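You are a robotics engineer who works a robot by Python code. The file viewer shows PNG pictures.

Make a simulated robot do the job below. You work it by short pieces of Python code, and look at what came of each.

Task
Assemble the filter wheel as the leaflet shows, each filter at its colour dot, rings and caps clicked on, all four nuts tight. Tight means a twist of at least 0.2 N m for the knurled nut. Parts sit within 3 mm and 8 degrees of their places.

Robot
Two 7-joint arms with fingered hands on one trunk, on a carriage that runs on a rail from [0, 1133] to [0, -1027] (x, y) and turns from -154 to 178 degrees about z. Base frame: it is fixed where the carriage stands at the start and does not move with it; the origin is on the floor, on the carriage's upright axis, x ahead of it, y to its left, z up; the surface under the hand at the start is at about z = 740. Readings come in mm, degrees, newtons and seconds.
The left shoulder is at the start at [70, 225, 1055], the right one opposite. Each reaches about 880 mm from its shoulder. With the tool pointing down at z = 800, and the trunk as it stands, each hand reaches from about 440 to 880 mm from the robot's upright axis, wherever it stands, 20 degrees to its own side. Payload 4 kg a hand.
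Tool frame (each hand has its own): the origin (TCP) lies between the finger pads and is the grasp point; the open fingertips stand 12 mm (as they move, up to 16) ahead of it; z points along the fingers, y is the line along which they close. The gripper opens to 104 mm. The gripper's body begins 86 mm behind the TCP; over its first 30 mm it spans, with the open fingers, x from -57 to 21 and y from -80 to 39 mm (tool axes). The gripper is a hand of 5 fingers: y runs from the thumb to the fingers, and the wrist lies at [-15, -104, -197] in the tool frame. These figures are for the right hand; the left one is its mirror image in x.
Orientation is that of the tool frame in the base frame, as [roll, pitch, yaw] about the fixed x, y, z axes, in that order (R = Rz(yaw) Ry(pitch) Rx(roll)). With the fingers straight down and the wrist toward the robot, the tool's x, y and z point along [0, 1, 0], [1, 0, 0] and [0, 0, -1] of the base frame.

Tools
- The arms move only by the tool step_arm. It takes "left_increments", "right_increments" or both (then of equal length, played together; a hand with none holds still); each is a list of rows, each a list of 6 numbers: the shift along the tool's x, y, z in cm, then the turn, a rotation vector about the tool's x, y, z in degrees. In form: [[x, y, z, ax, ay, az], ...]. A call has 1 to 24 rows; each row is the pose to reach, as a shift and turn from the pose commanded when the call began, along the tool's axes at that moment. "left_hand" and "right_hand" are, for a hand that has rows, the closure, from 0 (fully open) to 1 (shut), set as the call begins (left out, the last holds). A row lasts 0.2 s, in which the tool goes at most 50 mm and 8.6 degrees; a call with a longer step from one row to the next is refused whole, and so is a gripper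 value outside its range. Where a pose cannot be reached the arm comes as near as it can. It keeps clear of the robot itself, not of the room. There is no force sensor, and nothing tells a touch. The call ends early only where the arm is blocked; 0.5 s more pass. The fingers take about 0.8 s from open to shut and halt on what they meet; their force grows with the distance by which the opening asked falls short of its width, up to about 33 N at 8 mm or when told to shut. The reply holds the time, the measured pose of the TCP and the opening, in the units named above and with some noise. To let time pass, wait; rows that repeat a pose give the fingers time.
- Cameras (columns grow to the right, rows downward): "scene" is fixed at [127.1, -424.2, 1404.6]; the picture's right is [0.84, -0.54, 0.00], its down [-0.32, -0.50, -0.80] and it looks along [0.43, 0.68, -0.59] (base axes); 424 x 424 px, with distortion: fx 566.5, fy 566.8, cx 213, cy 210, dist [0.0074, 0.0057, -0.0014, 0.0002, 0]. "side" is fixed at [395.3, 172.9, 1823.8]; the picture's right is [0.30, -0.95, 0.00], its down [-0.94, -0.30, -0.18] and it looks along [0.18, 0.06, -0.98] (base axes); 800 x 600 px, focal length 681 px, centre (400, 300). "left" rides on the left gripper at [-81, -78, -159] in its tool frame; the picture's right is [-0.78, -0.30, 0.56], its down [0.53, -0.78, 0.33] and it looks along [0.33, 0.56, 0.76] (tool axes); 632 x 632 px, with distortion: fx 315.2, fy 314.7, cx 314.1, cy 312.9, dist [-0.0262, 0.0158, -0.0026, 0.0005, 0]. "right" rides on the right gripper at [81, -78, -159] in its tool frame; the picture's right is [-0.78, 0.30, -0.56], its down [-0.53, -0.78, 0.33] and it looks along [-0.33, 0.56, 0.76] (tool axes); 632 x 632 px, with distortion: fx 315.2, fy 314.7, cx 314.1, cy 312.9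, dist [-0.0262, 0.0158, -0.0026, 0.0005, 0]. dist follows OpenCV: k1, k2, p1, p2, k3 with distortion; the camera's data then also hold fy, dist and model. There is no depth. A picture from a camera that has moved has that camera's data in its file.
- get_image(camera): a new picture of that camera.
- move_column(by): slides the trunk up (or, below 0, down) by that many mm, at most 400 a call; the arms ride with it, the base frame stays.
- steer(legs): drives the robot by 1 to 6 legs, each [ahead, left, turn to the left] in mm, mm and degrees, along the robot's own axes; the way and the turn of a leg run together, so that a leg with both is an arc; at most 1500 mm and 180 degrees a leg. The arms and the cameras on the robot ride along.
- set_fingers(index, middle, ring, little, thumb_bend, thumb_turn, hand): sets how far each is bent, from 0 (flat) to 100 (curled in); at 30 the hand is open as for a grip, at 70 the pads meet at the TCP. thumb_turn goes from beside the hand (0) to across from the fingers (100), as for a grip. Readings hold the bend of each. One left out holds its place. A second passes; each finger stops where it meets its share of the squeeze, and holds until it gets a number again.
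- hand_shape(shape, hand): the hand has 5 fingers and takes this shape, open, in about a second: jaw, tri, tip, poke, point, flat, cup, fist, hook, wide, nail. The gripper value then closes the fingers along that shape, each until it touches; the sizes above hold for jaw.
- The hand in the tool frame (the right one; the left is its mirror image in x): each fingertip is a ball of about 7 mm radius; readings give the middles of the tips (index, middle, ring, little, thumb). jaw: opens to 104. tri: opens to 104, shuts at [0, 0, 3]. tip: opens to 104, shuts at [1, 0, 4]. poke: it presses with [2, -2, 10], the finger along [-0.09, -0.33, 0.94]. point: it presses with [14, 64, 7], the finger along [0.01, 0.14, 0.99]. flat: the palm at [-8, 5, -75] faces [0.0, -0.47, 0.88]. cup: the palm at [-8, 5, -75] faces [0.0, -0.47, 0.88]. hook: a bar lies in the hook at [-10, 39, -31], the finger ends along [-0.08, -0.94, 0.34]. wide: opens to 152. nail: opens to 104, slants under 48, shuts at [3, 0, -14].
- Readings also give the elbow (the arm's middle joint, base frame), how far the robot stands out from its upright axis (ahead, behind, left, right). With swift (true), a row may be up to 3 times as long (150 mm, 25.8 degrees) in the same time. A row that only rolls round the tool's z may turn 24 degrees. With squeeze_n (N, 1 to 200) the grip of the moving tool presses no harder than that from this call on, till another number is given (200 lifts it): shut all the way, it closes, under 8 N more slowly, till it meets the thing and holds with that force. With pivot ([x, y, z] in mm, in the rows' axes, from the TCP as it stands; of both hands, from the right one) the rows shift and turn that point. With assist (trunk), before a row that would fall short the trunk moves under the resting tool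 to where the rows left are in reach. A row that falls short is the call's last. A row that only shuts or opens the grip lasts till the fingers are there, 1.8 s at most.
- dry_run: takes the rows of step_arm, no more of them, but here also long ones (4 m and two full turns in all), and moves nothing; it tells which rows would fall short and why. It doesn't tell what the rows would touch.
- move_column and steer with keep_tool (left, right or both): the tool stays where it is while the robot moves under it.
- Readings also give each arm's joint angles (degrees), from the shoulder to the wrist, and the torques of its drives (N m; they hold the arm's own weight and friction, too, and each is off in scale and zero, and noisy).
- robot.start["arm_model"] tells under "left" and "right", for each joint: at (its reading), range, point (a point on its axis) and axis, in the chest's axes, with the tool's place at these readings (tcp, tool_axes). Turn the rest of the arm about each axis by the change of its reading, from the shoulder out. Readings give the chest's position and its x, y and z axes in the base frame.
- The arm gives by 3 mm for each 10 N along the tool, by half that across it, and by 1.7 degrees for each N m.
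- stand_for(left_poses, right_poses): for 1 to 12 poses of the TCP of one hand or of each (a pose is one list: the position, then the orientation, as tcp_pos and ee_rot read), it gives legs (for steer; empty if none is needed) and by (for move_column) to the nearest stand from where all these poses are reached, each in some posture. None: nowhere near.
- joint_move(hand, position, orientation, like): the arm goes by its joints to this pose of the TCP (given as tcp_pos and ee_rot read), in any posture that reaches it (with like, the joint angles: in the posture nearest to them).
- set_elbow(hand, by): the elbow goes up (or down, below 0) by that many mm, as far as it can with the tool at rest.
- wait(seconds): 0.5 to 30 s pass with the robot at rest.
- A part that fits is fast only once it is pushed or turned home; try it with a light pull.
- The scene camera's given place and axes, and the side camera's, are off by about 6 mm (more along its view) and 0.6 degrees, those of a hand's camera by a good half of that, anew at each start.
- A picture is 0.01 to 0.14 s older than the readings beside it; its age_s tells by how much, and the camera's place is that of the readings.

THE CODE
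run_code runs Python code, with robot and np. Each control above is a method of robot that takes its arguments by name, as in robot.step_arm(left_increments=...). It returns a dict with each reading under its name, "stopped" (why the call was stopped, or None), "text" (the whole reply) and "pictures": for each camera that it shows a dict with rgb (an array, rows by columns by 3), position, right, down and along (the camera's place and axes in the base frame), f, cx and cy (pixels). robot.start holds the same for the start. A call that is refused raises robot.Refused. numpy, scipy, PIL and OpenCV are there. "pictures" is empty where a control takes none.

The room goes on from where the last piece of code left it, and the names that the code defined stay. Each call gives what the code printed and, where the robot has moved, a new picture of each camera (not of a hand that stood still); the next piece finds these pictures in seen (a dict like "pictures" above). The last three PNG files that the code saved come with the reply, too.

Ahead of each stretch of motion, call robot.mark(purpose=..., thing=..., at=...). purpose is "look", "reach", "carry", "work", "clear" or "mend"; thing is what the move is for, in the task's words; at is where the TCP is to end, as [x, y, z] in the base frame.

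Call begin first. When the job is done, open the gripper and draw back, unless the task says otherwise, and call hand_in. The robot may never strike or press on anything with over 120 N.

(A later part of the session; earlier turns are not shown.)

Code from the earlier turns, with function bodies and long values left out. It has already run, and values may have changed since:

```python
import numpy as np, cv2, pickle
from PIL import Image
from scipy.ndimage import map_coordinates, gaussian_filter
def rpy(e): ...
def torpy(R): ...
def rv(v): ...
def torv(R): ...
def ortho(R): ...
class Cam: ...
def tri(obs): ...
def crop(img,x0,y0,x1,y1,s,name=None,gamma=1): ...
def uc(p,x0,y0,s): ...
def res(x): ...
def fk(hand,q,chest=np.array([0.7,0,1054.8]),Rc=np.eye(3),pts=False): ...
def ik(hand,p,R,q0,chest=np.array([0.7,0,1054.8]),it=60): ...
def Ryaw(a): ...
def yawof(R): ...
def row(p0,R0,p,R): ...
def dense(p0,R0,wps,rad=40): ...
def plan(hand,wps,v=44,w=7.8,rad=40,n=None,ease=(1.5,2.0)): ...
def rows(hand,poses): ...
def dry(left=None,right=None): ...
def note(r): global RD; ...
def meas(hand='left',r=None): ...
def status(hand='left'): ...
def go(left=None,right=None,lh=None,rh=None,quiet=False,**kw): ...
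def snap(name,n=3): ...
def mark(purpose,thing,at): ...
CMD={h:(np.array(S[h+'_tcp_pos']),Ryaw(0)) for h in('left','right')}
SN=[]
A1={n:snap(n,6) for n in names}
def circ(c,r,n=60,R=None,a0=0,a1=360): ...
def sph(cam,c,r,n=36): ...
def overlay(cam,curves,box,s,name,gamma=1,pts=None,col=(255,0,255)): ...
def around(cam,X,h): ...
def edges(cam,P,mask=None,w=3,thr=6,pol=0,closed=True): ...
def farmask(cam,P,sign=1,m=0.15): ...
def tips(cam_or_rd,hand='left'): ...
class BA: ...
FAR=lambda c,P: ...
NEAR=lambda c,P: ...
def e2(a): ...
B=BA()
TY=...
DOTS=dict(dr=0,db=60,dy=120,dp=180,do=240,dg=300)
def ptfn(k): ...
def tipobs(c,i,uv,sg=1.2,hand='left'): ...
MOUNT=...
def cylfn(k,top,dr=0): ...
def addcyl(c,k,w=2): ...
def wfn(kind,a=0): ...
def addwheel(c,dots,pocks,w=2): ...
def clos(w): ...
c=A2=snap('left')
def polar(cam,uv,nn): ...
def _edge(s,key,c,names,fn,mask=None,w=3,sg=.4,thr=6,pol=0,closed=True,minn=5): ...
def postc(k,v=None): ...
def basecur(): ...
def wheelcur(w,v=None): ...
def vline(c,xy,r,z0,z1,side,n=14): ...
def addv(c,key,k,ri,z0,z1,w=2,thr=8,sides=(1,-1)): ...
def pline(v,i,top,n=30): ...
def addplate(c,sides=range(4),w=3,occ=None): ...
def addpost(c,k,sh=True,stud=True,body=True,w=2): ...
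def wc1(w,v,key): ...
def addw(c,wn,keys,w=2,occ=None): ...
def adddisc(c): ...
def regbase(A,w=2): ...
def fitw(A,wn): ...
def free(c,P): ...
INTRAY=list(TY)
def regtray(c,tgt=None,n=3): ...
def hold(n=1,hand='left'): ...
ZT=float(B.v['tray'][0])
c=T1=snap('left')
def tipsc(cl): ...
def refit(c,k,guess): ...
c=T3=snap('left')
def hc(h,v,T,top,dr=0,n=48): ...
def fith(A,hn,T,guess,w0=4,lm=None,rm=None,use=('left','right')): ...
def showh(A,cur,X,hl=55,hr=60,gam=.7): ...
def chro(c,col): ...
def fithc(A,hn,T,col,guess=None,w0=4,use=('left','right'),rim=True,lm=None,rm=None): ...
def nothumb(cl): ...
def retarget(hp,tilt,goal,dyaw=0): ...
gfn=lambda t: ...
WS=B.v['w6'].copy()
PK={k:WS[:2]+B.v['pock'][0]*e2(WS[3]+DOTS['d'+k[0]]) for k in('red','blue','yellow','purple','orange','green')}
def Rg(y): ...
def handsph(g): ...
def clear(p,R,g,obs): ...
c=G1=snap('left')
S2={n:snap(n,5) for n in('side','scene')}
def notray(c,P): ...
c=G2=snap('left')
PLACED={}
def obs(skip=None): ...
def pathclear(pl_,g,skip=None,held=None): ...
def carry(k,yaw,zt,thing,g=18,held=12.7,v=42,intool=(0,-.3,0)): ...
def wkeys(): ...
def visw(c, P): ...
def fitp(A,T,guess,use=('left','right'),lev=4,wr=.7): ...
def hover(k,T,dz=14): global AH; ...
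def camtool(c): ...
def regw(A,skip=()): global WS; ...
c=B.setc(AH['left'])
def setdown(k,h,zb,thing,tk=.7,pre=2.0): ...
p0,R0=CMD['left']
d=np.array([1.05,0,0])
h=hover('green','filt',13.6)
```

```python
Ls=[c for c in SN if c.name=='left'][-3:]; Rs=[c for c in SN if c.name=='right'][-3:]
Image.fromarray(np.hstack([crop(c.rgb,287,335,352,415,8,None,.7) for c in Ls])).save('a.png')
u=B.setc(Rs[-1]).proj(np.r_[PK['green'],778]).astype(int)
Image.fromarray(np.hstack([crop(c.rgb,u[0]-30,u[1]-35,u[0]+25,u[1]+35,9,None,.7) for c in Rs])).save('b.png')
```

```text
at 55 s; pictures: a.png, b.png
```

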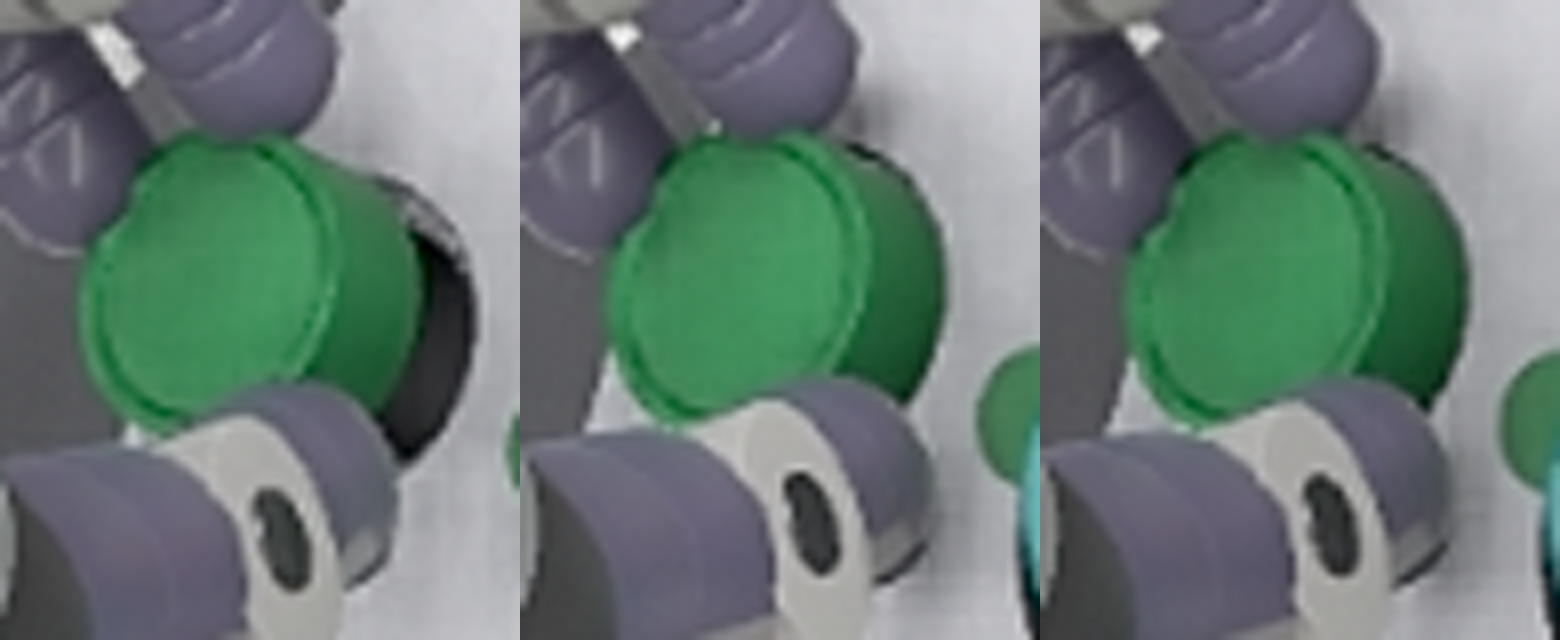

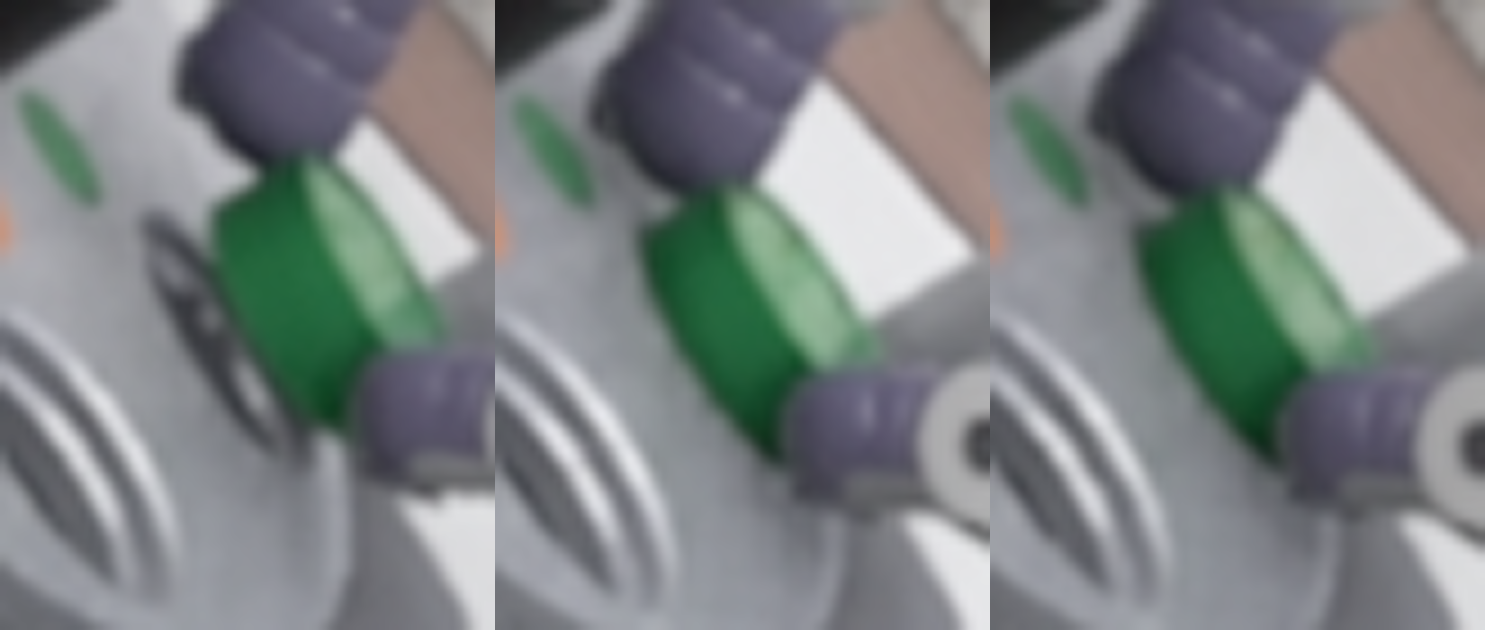

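```python
def ridge(cam,P,mask,w=2,thr=3):
    uv=cam.proj(P); t=np.roll(uv,-1,0)-np.roll(uv,1,0); t/=np.linalg.norm(t,axis=1,keepdims=True); nn=np.stack([t[:,1],-t[:,0]],1); nn*=np.sign(np.sum(nn*(uv-uv.mean(0))))
    s=np.arange(-w-2,w+2.01,.25); g=cam.rgb.mean(2); pr=0
    for dt in(-.7,0,.7):
        Q=uv[:,None]+nn[:,None]*s[None,:,None]+t[:,None]*dt; pr=pr+map_coordinates(g,[Q[...,1],Q[...,0]],order=1)/3
    pr=gaussian_filter(pr,(0,2)); k=6; d=np.minimum(pr[:,:-2*k],pr[:,2*k:])*.5+(pr[:,:-2*k]+pr[:,2*k:])*.25-pr[:,k:-k]; ss=s[k:-k]
    j=(d*np.exp(-.5*(ss/w)**2)).argmax(1); ok=mask&(d[np.arange(len(P)),j]>thr)
    return np.where(ok)[0],(uv+nn*ss[j][:,None])[ok],nn[ok]
def addridge(key,c,nms,fn,mask,w=2,thr=2,sg=.3):
    cp=B.camp(c); B.setc(c); P=fn(B.v); i,uv,nn=ridge(c,P,mask(c,P),w,thr)
    if len(i)<5: B.F.pop((c.id,key),None); return
    B.F[(c.id,key)]=(cp+nms,lambda v:np.sum((c.set(sum(v[k] for k in cp)).proj(fn(v)[i])-uv)*nn,1)/sg,.8)
B.par('groove',[10.7,11.0],1)
for it in range(3):
    for c,k in((T1,'purple'),(T1,'blue'),(T1,'yellow'),(A2,'yellow'),(G1,'orange'),(G2,'orange'),(A1['left'],'yellow'),(T3,'purple'),(T3,'blue')):
        addridge(k+'gv',c,[k,'tray','groove'],lambda v,k=k:circ(np.r_[v[k],v['tray']+v['groove'][1]],v['groove'][0],48),free)
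    B.solve(3,free=['groove'])
B.show(['groove','filt']); B.resid(lambda k:k[1][-2:]=='gv')
def fitp(A,T,guess,use=('left','right'),lev=3,wr=.7,bottom=True):
    hn='h%d_'%A['left'].id; B.par(hn,guess,[3,3,1.5,lev,lev]); ids=[c.id for c in A.values()]; m=nothumb(A['left'])
    for q in [q for q in B.F if q[1].startswith(hn)]: B.F.pop(q)
    for it in range(4):
        w=3 if it<2 else 2
        for n in use:
            c=A[n]; sg=.4 if n=='left' else wr
            B.edge(hn+'t',c,[hn,T],lambda v:hc(v[hn],v,T,1,-.1),mask=lambda c,P:FAR(c,P)&m(c,P)&visw(c,P),w=w,thr=4,sg=sg)
            if bottom: B.edge(hn+'b',c,[hn,T],lambda v:hc(v[hn],v,T,0),mask=lambda c,P:NEAR(c,P)&m(c,P)&visw(c,P),w=w,thr=4,sg=sg)
            if n=='right' or T!='filt': B.edge(hn+'n',c,[hn,T],lambda v:hc(v[hn],v,T,1,-.1),mask=lambda c,P:farmask(c,P,-1,.3)&m(c,P)&visw(c,P),w=1.5,thr=3,sg=sg*1.5)
            if T=='filt' and n=='left': addridge(hn+'g',c,[hn,'groove'],lambda v:circ([0,0,v['groove'][1]],v['groove'][0],48)@rv([v[hn][3],v[hn][4],0]).T+v[hn][:3],lambda c,P:m(c,P)&visw(c,P),w=2.5 if it<2 else 1.5)
        B.solve(3,free=[hn],keys=lambda k:k[0] in ids and k[1].startswith(hn))
    return B.v[hn].copy(),B.sd[hn]
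for i in range(3):
    A={'left':Ls[i],'right':Rs[i]}; p,R=camtool(Ls[i]); h,sd=fitp(A,'filt',np.r_[p+R@[0,-.4,13.8],0,0],bottom=(i==0)); print(h,sd,'off',h[:2]-PK['green'],'in tool',R.T@(h[:3]-p))
showh(A,[hc(h,B.v,'filt',t) for t in(0,1)],h[:3]+[0,0,3],35,35)
```

```text
groove [10.76 11.38] +- [0.01 0.03]
filt [12.66 11.48] +- [0.06 0.18]
(20, 'purplegv') 48 med 0.83 mean -0.73
(20, 'bluegv') 48 med 0.01 mean 0.17
(20, 'yellowgv') 25 med 0.82 mean -1.87
(8, 'yellowgv') 48 med 0.01 mean -0.33
(46, 'orangegv') 48 med 0.84 mean 0.29
(49, 'orangegv') 48 med 0.01 mean 0.38
(6, 'yellowgv') 48 med 0.01 mean 0.10
(26, 'purplegv') 48 med 0.83 mean -0.82
(26, 'bluegv') 48 med 0.82 mean 0.33
[656.35 -74.17 778.56  -0.17   0.69] [0.21 0.15 0.21 0.77 0.54] off [ 0.34 -0.96] in tool [-0.15 -0.27 13.48]
[654.77 -73.71 772.04  -3.2   -0.22] [0.29 0.16 0.27 0.84 0.6 ] off [-1.24 -0.5 ] in tool [-0.91 -0.2  13.59]
[655.34 -74.17 772.07  -3.87  -0.96] [0.3  0.17 0.27 0.87 0.65] off [-0.67 -0.96] in tool [-0.79 -0.03 13.43]
at 55 s; pictures: a.png
```

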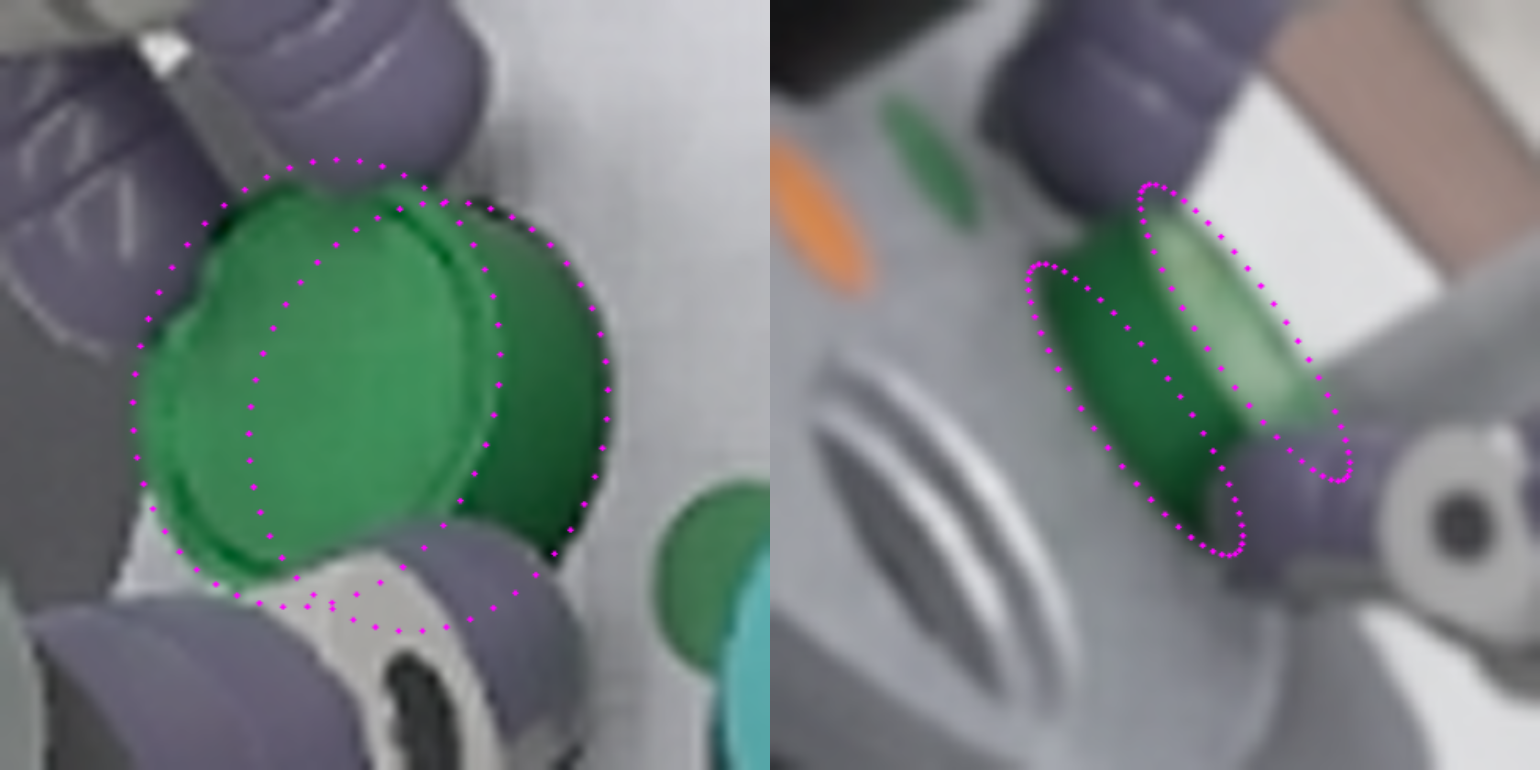

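```python
def hover(k,T,dz=13.6,bottom=True,show=True):
    global AH
    AH={n:snap(n,3) for n in('left','right')}; regw(AH,skip=['pkd'+k[0]]); p,R=camtool(AH['left'])
    h,sd=fitp(AH,T,np.r_[p+R@[0,-.4,dz],0,0],bottom=bottom); print('tool',p,p-CMD['left'][0]); print('held',h,'+-',sd,'off pocket',h[:2]-PK[k],'in tool',R.T@(h[:3]-p))
    if show: showh(AH,[hc(h,B.v,T,t) for t in(0,1)]+[wc1(WS,B.v,'pkd'+k[0])],h[:3]+[0,0,3],38,38)
    return h
p0,R0=CMD['left']; mark('mend','green filter',[657.4,-72.1,787])
r=go([(p0+[0,0,3],R0),(np.array([657.4,-72.1,787]),Rg(-52))]); h=hover('green','filt',bottom=False)
```

```text
left t 56.2 cmd [657.4 -72.1 787. ] yaw -52.0 meas-cmd [-0.1 -0.6 -0.3] rot [ 0.08  0.06 -0.1 ] w 17.7 stopped None
wheel [604.88 -63.08 771.93  48.82  -0.17   0.18]
tool [656.53 -72.26 786.84] [-0.87 -0.16 -0.16]
held [655.93 -72.86 773.43  -2.37   0.29] +- [0.29 0.18 0.27 0.93 0.66] off pocket [-0.1   0.33] in tool [-0.79 -0.33 13.41]
at 56 s; pictures: scene, side, a.png
```

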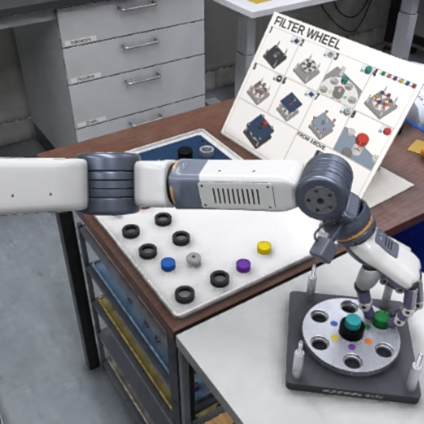

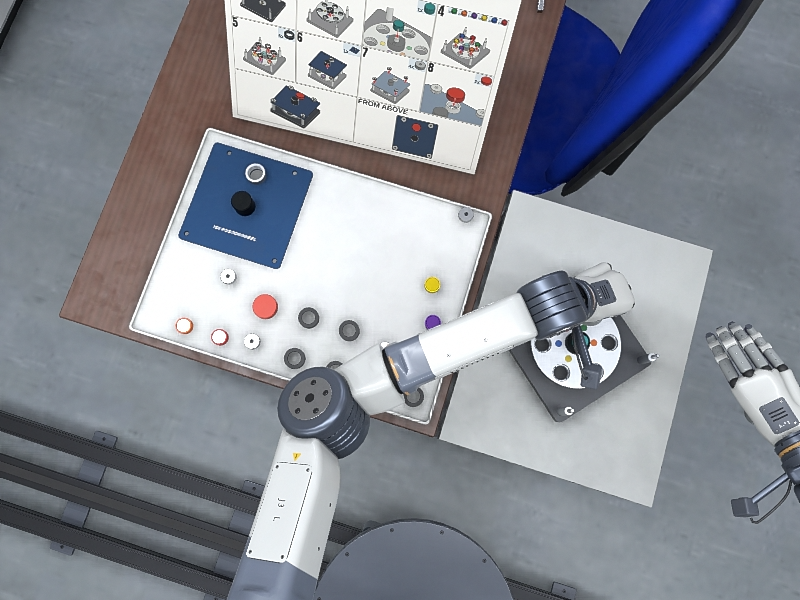

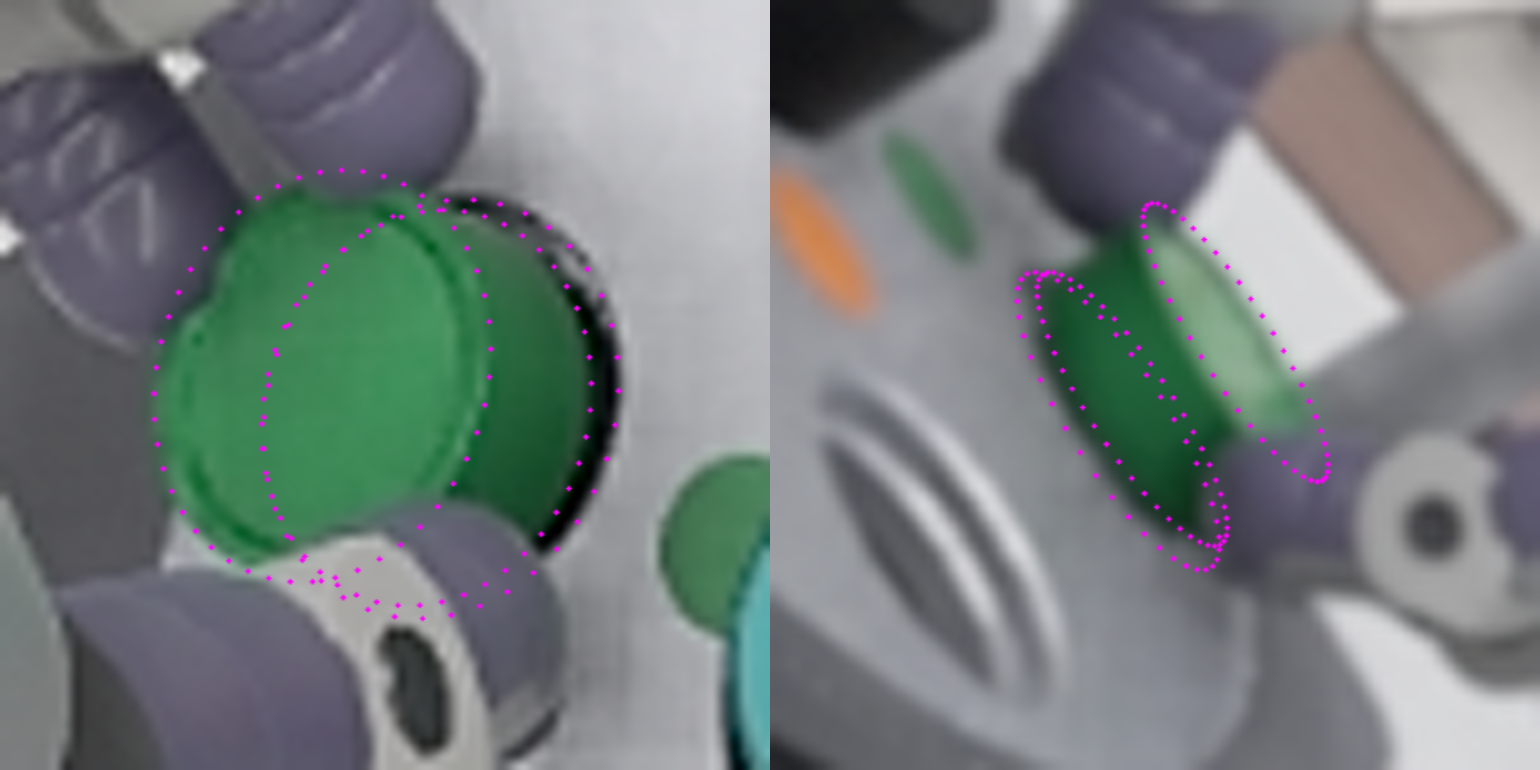

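```python
p0,R0=CMD['left']; mark('carry','green filter',p0+[0,0,-3.2])
r=go([(p0+[.15,-.1,-1.6],R0),(p0+[.25,-.15,-3.2],R0)]); h=hover('green','filt',bottom=False)
```

```text
left t 57.2 cmd [657.65 -72.25 783.8 ] yaw -52.0 meas-cmd [-1.75 -1.55  1.5 ] rot [-0. -0. -0.] w 17.8 stopped None
wheel [604.85 -63.14 771.92  49.11  -0.2    0.18]
tool [655.96 -72.74 785.2 ] [-1.69 -0.49  1.4 ]
held [655.59 -72.64 771.9   -0.54   0.23] +- [0.29 0.17 0.29 0.85 0.55] off pocket [-0.45  0.35] in tool [-0.2  -0.77 13.28]
at 57 s; pictures: scene, side, a.png
```

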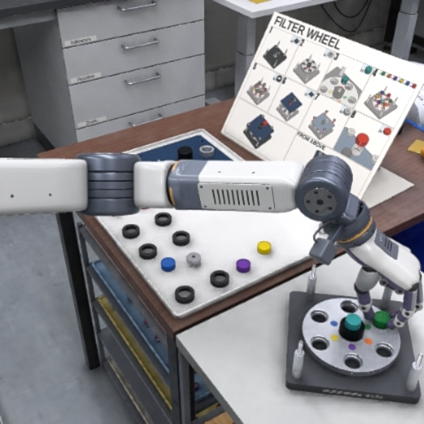

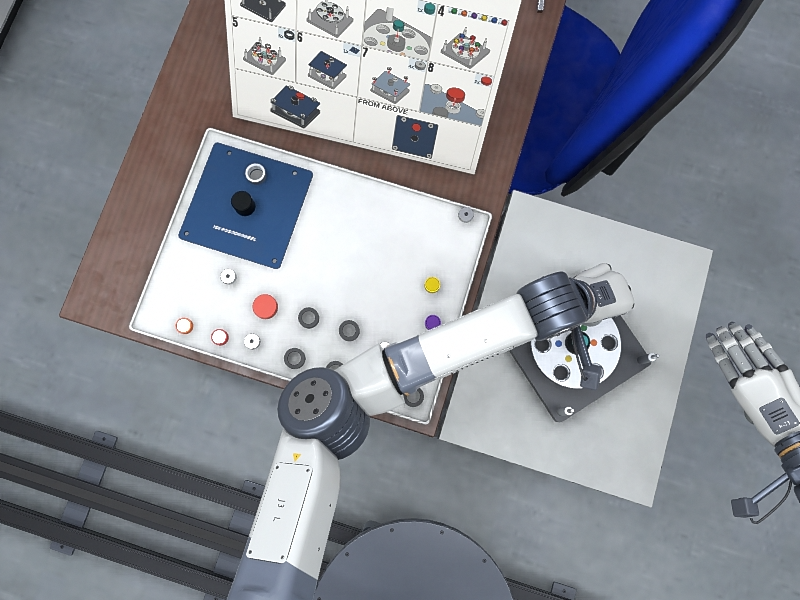

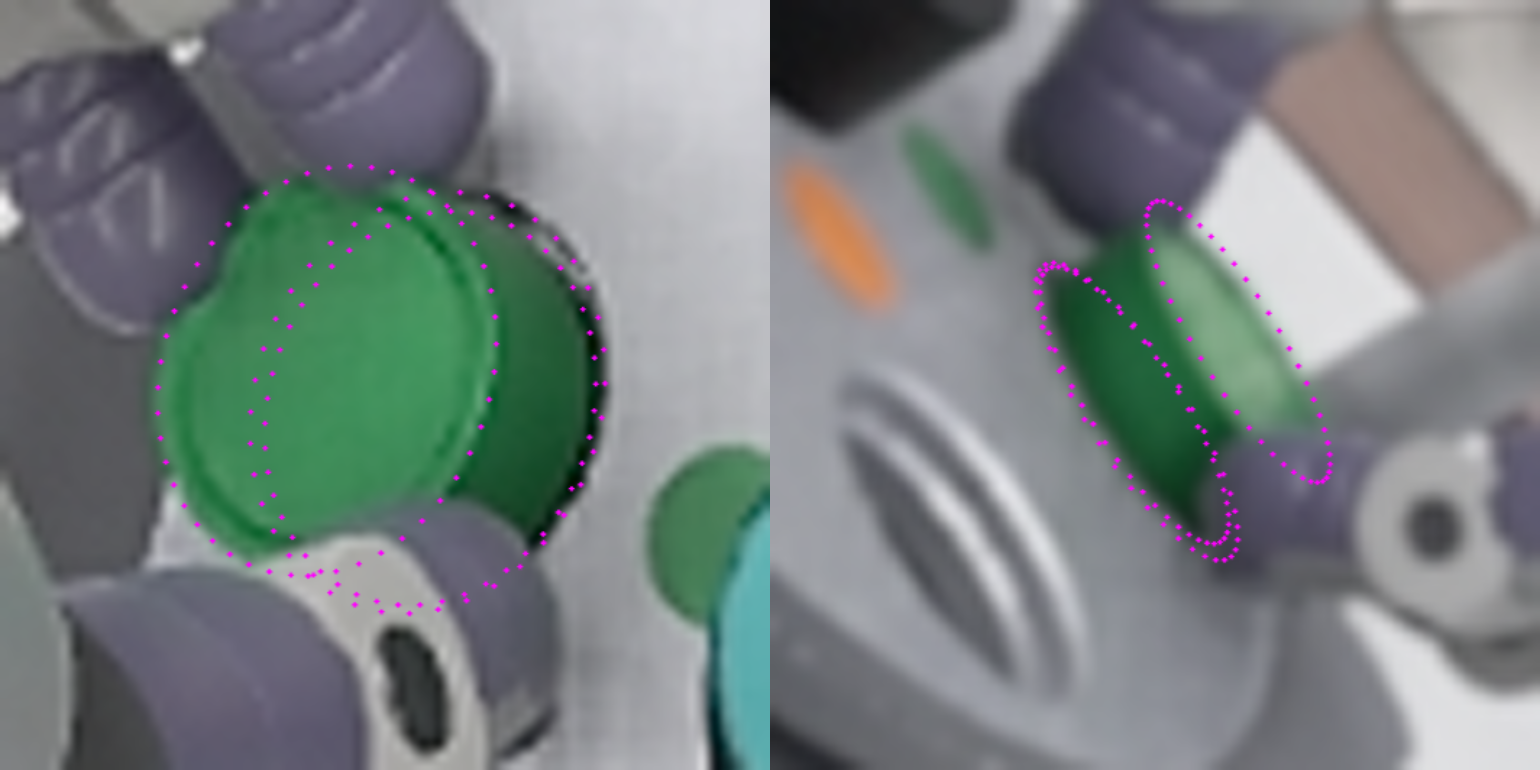

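```python
p0,R0=CMD['left']; mark('clear','green filter',p0+[0,0,8])
r=go([(p0+[0,0,1.5],R0),(p0+[0,0,2],R0),(p0+[0,0,8],R0)],lh=clos(38))
def seated(k,T,z,show=True):
    global AH
    AH={n:snap(n,3) for n in('left','right')}; regw(AH,skip=['pkd'+k[0]])
    h,sd=fitp(AH,T,np.r_[PK[k],z,0,0],bottom=False); print(k,'at',h,'+-',sd,'off pocket',h[:2]-PK[k],'top over wheel %.2f'%(h[2]+B.v[T][1]-WS[2]))
    if show: showh(AH,[hc(h,B.v,T,t) for t in(1,)]+[wc1(WS,B.v,'pkd'+k[0])],h[:3]+[0,0,3],38,38)
    return h
h=seated('green','filt',768)
```

```text
left t 58.2 cmd [657.65 -72.25 791.8 ] yaw -52.0 meas-cmd [-1.65 -2.05 -1.1 ] rot [-0. -0. -0.] w 36.2 stopped None
wheel [604.9  -63.14 771.92  49.24  -0.2    0.17]
green at [655.8  -72.24 769.79   6.36  -5.33] +- [0.22 0.13 0.22 0.67 0.54] off pocket [-0.31  0.63] top over wheel 9.34
at 58 s; pictures: scene, left, side, a.png
```

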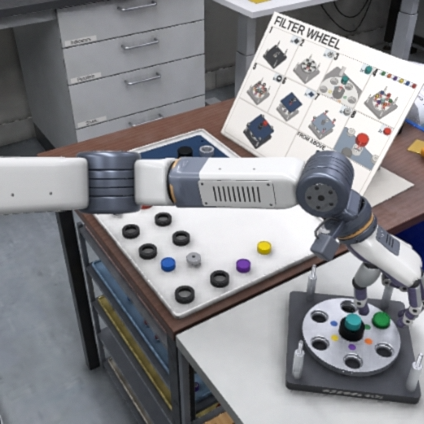

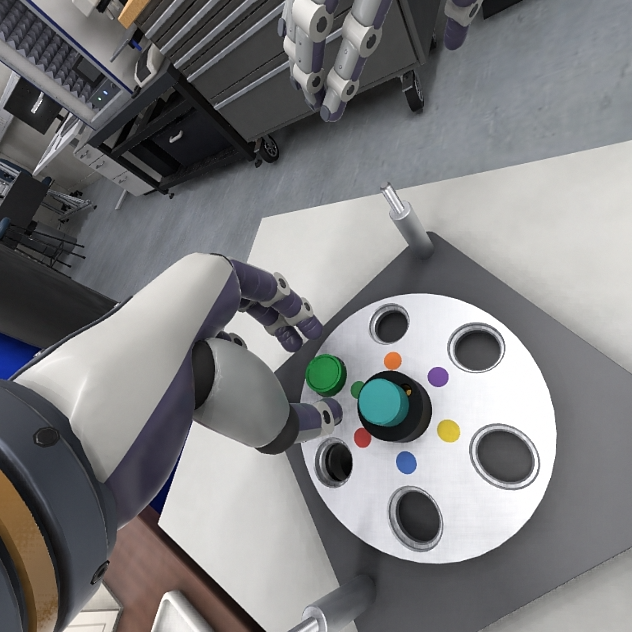

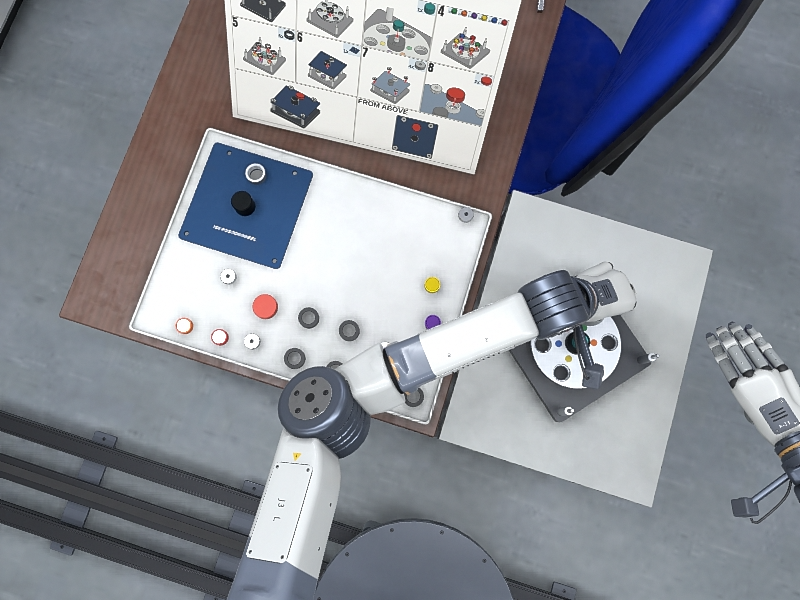

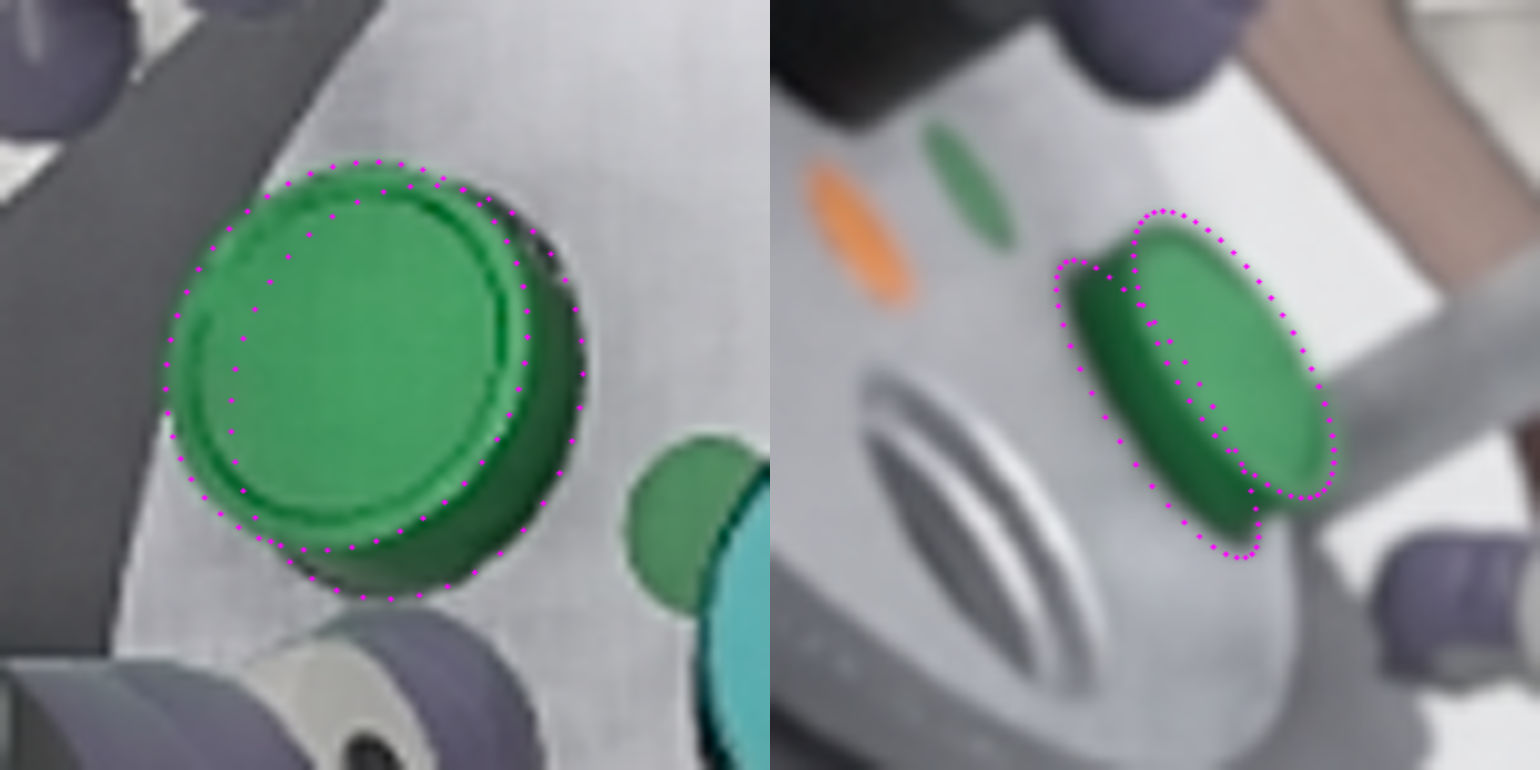

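```python
p0,R0=CMD['left']; R1=Ryaw(-52); q=PK['green']+np.array([1.2,.4])+.8*e2(50); u=e2(230)
mark('mend','green filter',np.r_[q,790.5])
r=go([(np.r_[p0[:2],797],R0),(np.r_[q,800],R1)],quiet=True)
r=go([(np.r_[q,800],R1),(np.r_[q,798],R1),(np.r_[q,795.5],R1),(np.r_[q+.5*u,793.8],R1),(np.r_[q+1.5*u,793],R1),(np.r_[q+2.5*u,792],R1),(np.r_[q+2.5*u,790.5],R1)],lh=1)
h=seated('green','filt',768); print(camtool(AH['left'])[0])
```

```text
left t 62.4 cmd [656.22 -73.78 790.5 ] yaw -52.0 meas-cmd [-1.02 -0.52  1.  ] rot [-0.08 -0.06 -0.2 ] w 0.0 stopped None
wheel [604.87 -63.16 771.93  49.19  -0.21   0.21]
green at [655.55 -72.63 769.04  -0.03   0.31] +- [0.52 0.34 0.39 1.37 1.85] off pocket [-0.53  0.31] top over wheel 8.58
[654.74 -73.68 792.  ]
at 62 s; pictures: scene, left, side, a.png
```

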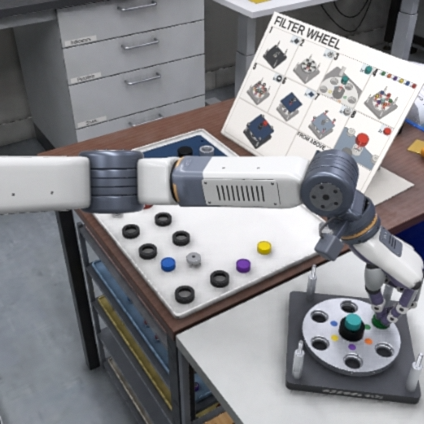

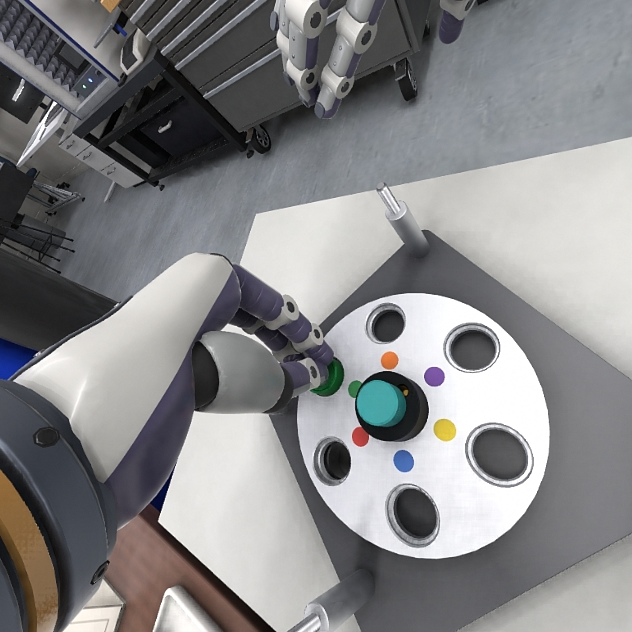

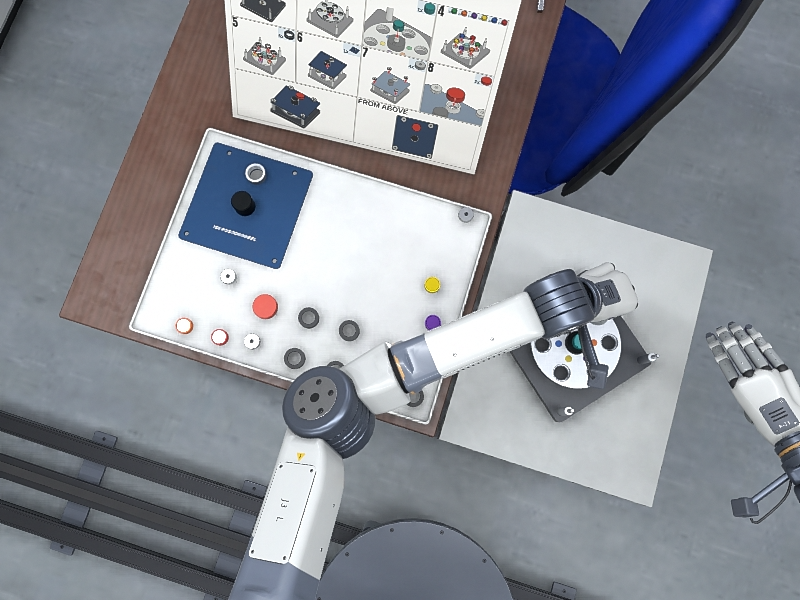

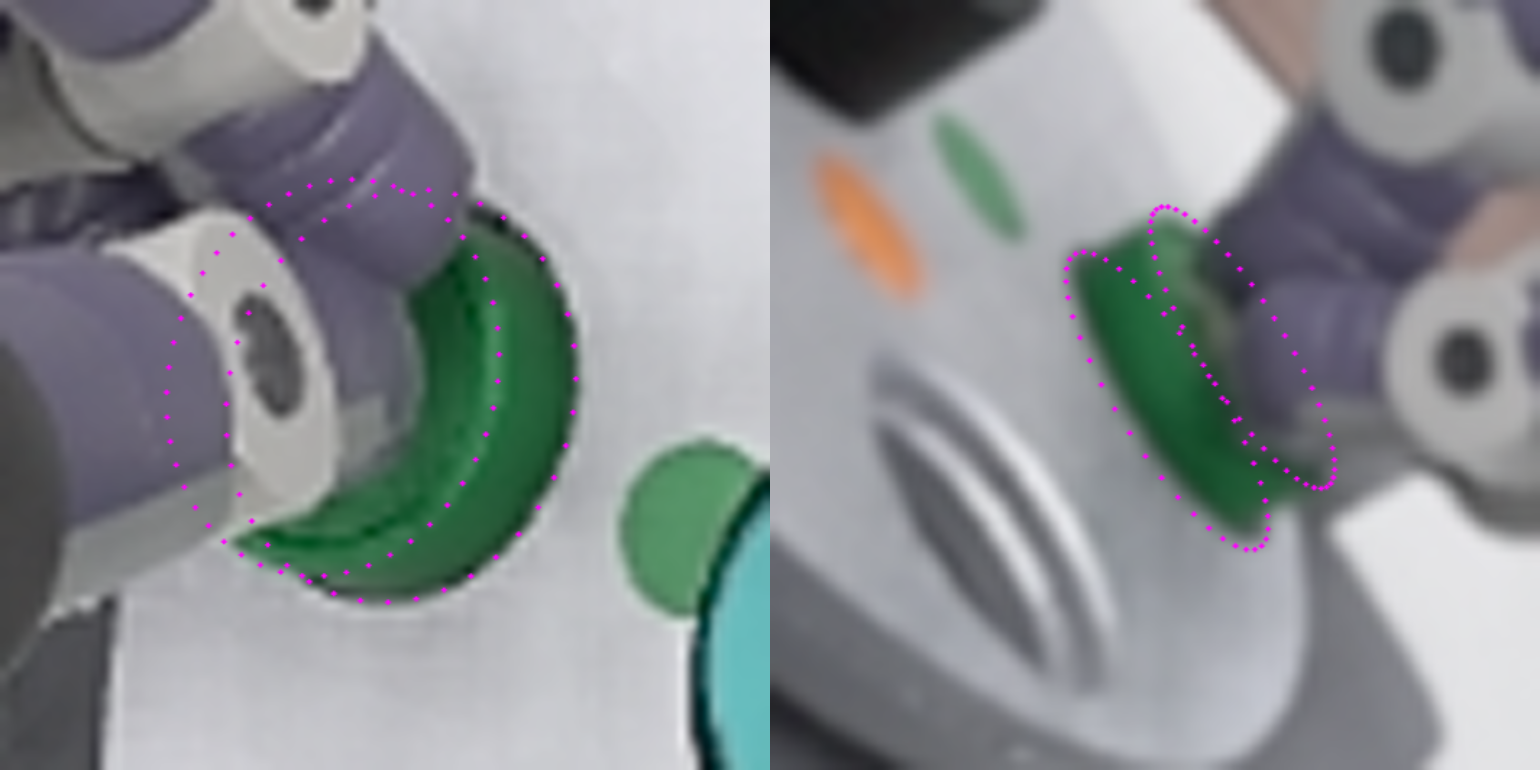

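```python
PLACED['green']=(12.7,779.7)
c=B.setc(G2); crop(c.rgb,340,455,400,505,8,'a.png')
print(tri([(B.setc(G1),np.array([382.,485.5])),(B.setc(G2),np.array([368.,489.5])),(B.setc(S2['side']),np.array([130.5,328.])),(B.setc(S2['scene']),np.array([62.5,171.5]))]))
s=B.setc(S2['side'])
for uv in[(133,331),(280,378),(426,425),(432,418),(461,315),(491,216),(487,211),(350,170),(211,128)]: print(uv,s.atz(np.array(uv,float),750))
def trayobs(skip):
    o=[(k,B.v[k],B.v[TY[k]][0],ZT+B.v[TY[k]][1]) for k in INTRAY if k!=skip]
    o+=[('rim',np.array([419.,y]),2,751) for y in np.arange(118,614,2.5)]+[('rim',np.array([772.5,y]),2,751) for y in np.arange(118,300,2.5)]+[('rim',np.array([x,119.]),2,751) for x in np.arange(418,774,2.5)]
    return [q for q in o if np.linalg.norm(q[1]-B.v[skip])<110]
for k in INTRAY:
    g=B.v[TY[k]][0]+7.5+7.5
    print(k,B.v[k].round(0),' '.join('%d:%.0f'%(y,clear(np.r_[B.v[k],ZT+14],Ryaw(y),g,trayobs(k))[0]) for y in range(-100,101,10)))
```

```text
(array([417.78, 611.79, 751.15]), [array([-0.2, -1.7]), array([-0.3, -1.5]), array([0.2, 0.2]), array([-0.7, -0. ])])
(133, 331) [414.69 607.15 750.  ]
(280, 378) [414.87 360.87 750.  ]
(426, 425) [414.58 121.23 750.  ]
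(432, 418) [427.61 115.49 750.  ]
(461, 315) [596.71 118.79 750.  ]
(491, 216) [769.68 118.82 750.  ]
(487, 211) [775.91 127.48 750.  ]
(350, 170) [774.84 364.45 750.  ]
(211, 128) [774.42 609.86 750.  ]
yellow [630. 178.] -100:20 -90:21 -80:20 -70:20 -60:21 -50:22 -40:25 -30:26 -20:21 -10:16 0:12 10:10 20:9 30:11 40:14 50:18 60:22 70:20 80:19 90:18 100:18
purple [571. 159.] -100:4 -90:5 -80:4 -70:4 -60:4 -50:5 -40:7 -30:8 -20:4 -10:0 0:-1 10:-1 20:0 30:3 40:8 50:8 60:6 70:4 80:2 90:2 100:2
blue [464. 232.] -100:3 -90:-0 -80:-2 -70:-2 -60:0 -50:-1 -40:-3 -30:-3 -20:-1 -10:-3 0:-4 10:-2 20:1 30:6 40:11 50:10 60:5 70:2 80:-0 90:-0 100:1
red [447. 474.] -100:3 -90:3 -80:5 -70:3 -60:3 -50:1 -40:-2 -30:-3 -20:-4 -10:-4 0:-4 10:-4 20:-4 30:-3 40:-2 50:1 60:5 70:9 80:5 90:2 100:1
orange [447. 534.] -100:6 -90:10 -80:9 -70:9 -60:4 -50:1 -40:-2 -30:-4 -20:-4 -10:-4 0:-4 10:-4 20:-4 30:-3 40:-2 50:1 60:4 70:9 80:8 90:7 100:6
redcap [515. 422.] -100:11 -90:12 -80:11 -70:11 -60:13 -50:17 -40:18 -30:12 -20:6 -10:2 0:1 10:2 20:6 30:12 40:18 50:18 60:18 70:15 80:11 90:9 100:10
R1 [519. 350.] -100:10 -90:8 -80:9 -70:10 -60:12 -50:16 -40:21 -30:17 -20:12 -10:9 0:8 10:9 20:12 30:17 40:22 50:18 60:14 70:11 80:9 90:8 100:9
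R2 [519. 282.] -100:9 -90:8 -80:9 -70:12 -60:17 -50:22 -40:22 -30:17 -20:12 -10:9 0:8 10:9 20:12 30:17 40:16 50:16 60:12 70:9 80:8 90:10 100:10
R3 [451. 350.] -100:10 -90:12 -80:10 -70:10 -60:6 -50:2 -40:-1 -30:-3 -20:-4 -10:-4 0:-4 10:-4 20:-4 30:-3 40:-1 50:2 60:6 70:11 80:9 90:8 100:9
R4 [451. 282.] -100:0 -90:-1 -80:0 -70:0 -60:-1 -50:0 -40:-1 -30:-3 -20:-4 -10:-4 0:-4 10:-4 20:-4 30:-3 40:-1 50:2 60:6 70:10 80:4 90:-0 100:-2
R5 [519. 154.] -100:-3 -90:-3 -80:-3 -70:-3 -60:-3 -50:-2 -40:0 -30:4 -20:1 -10:-0 0:1 10:1 20:-0 30:0 40:4 50:1 60:-2 70:-3 80:-4 90:-4 100:-4
R6 [451. 154.] -100:-3 -90:-3 -80:-3 -70:-3 -60:-3 -50:-2 -40:-2 -30:-3 -20:-4 -10:-4 0:-4 10:-4 20:-4 30:-3 40:-2 50:1 60:-2 70:-3 80:-4 90:-4 100:-4
nA [507. 218.] -100:10 -90:11 -80:14 -70:12 -60:10 -50:5 -40:0 -30:-2 -20:-4 -10:-3 0:-1 10:3 20:8 30:13 40:16 50:13 60:12 70:12 80:13 90:11 100:10
nB [456. 422.] -100:6 -90:3 -80:2 -70:4 -60:6 -50:10 -40:6 -30:4 -20:2 -10:1 0:0 10:1 20:2 30:4 40:6 50:10 60:8 70:5 80:4 90:4 100:6
nC [759. 159.] -100:0 -90:-2 -80:-4 -70:-4 -60:-1 -50:-3 -40:-4 -30:-3 -20:-1 -10:1 0:3 10:1 20:-1 30:-3 40:-4 50:-3 60:-1 70:-4 80:-4 90:-2 100:0
nD [543. 494.] -100:19 -90:19 -80:21 -70:24 -60:28 -50:32 -40:37 -30:42 -20:46 -10:45 0:42 10:38 20:33 30:28 40:23 50:20 60:17 70:17 80:18 90:20 100:24
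at 62 s; pictures: a.png
```

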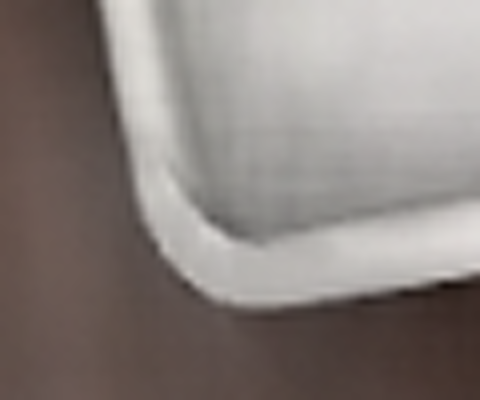

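```python
def trayobs(skip):
    o=[(k,B.v[k],B.v[TY[k]][0],ZT+B.v[TY[k]][1]) for k in INTRAY if k!=skip]
    o+=[('rim',np.array([416.3,y]),1.7,751) for y in np.arange(118,614,2.5)]+[('rim',np.array([773.4,y]),1.7,751) for y in np.arange(118,300,2.5)]+[('rim',np.array([x,117.7]),1.7,751) for x in np.arange(418,774,2.5)]
    return [q for q in o if np.linalg.norm(q[1]-B.v[skip])<110]
TOFF=np.array([-1.6,-.5,.2])
def reach(k,yaw,thing,opening,hz=14.3,pre=0,v=45,g0=None,zup=856):
    p0,R0=CMD['left']; y0=yawof(R0); tgt=np.r_[B.v[k],ZT+hz]-TOFF
    g=opening/2+8; print('tray clearance',clear(tgt+TOFF,Ryaw(yaw),g,trayobs(k)))
    f=np.clip((85-p0[1])/(tgt[1]-p0[1]),.05,.9); mid=p0+(tgt-p0)*f; mid[2]=zup
    w=[(np.r_[p0[:2],zup+2],Ryaw(y0)),(mid,Ryaw(y0+(yaw-y0)*f)),(np.r_[tgt[:2],815],Ryaw(yaw)),(tgt,Ryaw(yaw))]
    pl_=hold(pre)+plan('left',w,v=v,rad=[28,50,32],ease=(1.5,3.5))
    if len(pl_)>24: pl_=hold(pre)+plan('left',w,v=49,w=8.5,rad=[28,50,32],ease=(1,2.5))
    cl=pathclear(pl_[1:],g0 or g,None) if 0 else None
    t=dry(pl_); print(len(pl_),t[:200] if 'short' in t else ''); assert 'short' not in t
    mark('reach',thing,tgt); go(pl_,lh=clos(opening)); return look(k)
def look(k,show=True):
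    global CT
    c=CT=snap('left'); ks=regtray(c); p,R=camtool(c); e=R.T@(np.r_[B.v[k],ZT]-p); print('true-cmd',p-CMD['left'][0],'part in tool',e,RD['left_fingertips'][:2],RD['left_fingertips'][4])
    B.setc(c)
    if show: overlay(c,[cylfn(q,t)[1](B.v) for q in ks for t in(0,1)]+[sph(c,t,7) for t in tipsc(c)[[0,1,4]]],(250,290,390,450),5,'a.png',.8)
    return e
e=reach('orange',65,'orange filter',40)
Ar={'right':snap('right')}; regw(Ar,skip=['pkdg']); c=B.setc(Ar['right']); overlay(c,[circ(np.r_[PK['green'],779.8],12.65)],around(c,np.r_[PK['green'],776],35),8,'b.png',.7);
```

```text
tray clearance (np.float64(9.3), 'rim')
20 
left t 66.8 cmd [448.77 534.06 758.44] yaw 65.0 meas-cmd [-1.47  0.54  0.16] rot [ 0.09 -0.04 -0.3 ] w 39.2 stopped None
true-cmd [-1.63  0.35 -0.47] part in tool [-0.35 -0.7  13.63] [[-9.0, 26.6, 4.4], [10.1, 28.2, 3.9]] [0.0, -28.3, 2.6]
wheel [605.82 -62.65 771.83  49.27  -0.21   0.1 ]
at 67 s; pictures: scene, left, side, a.png, b.png
```

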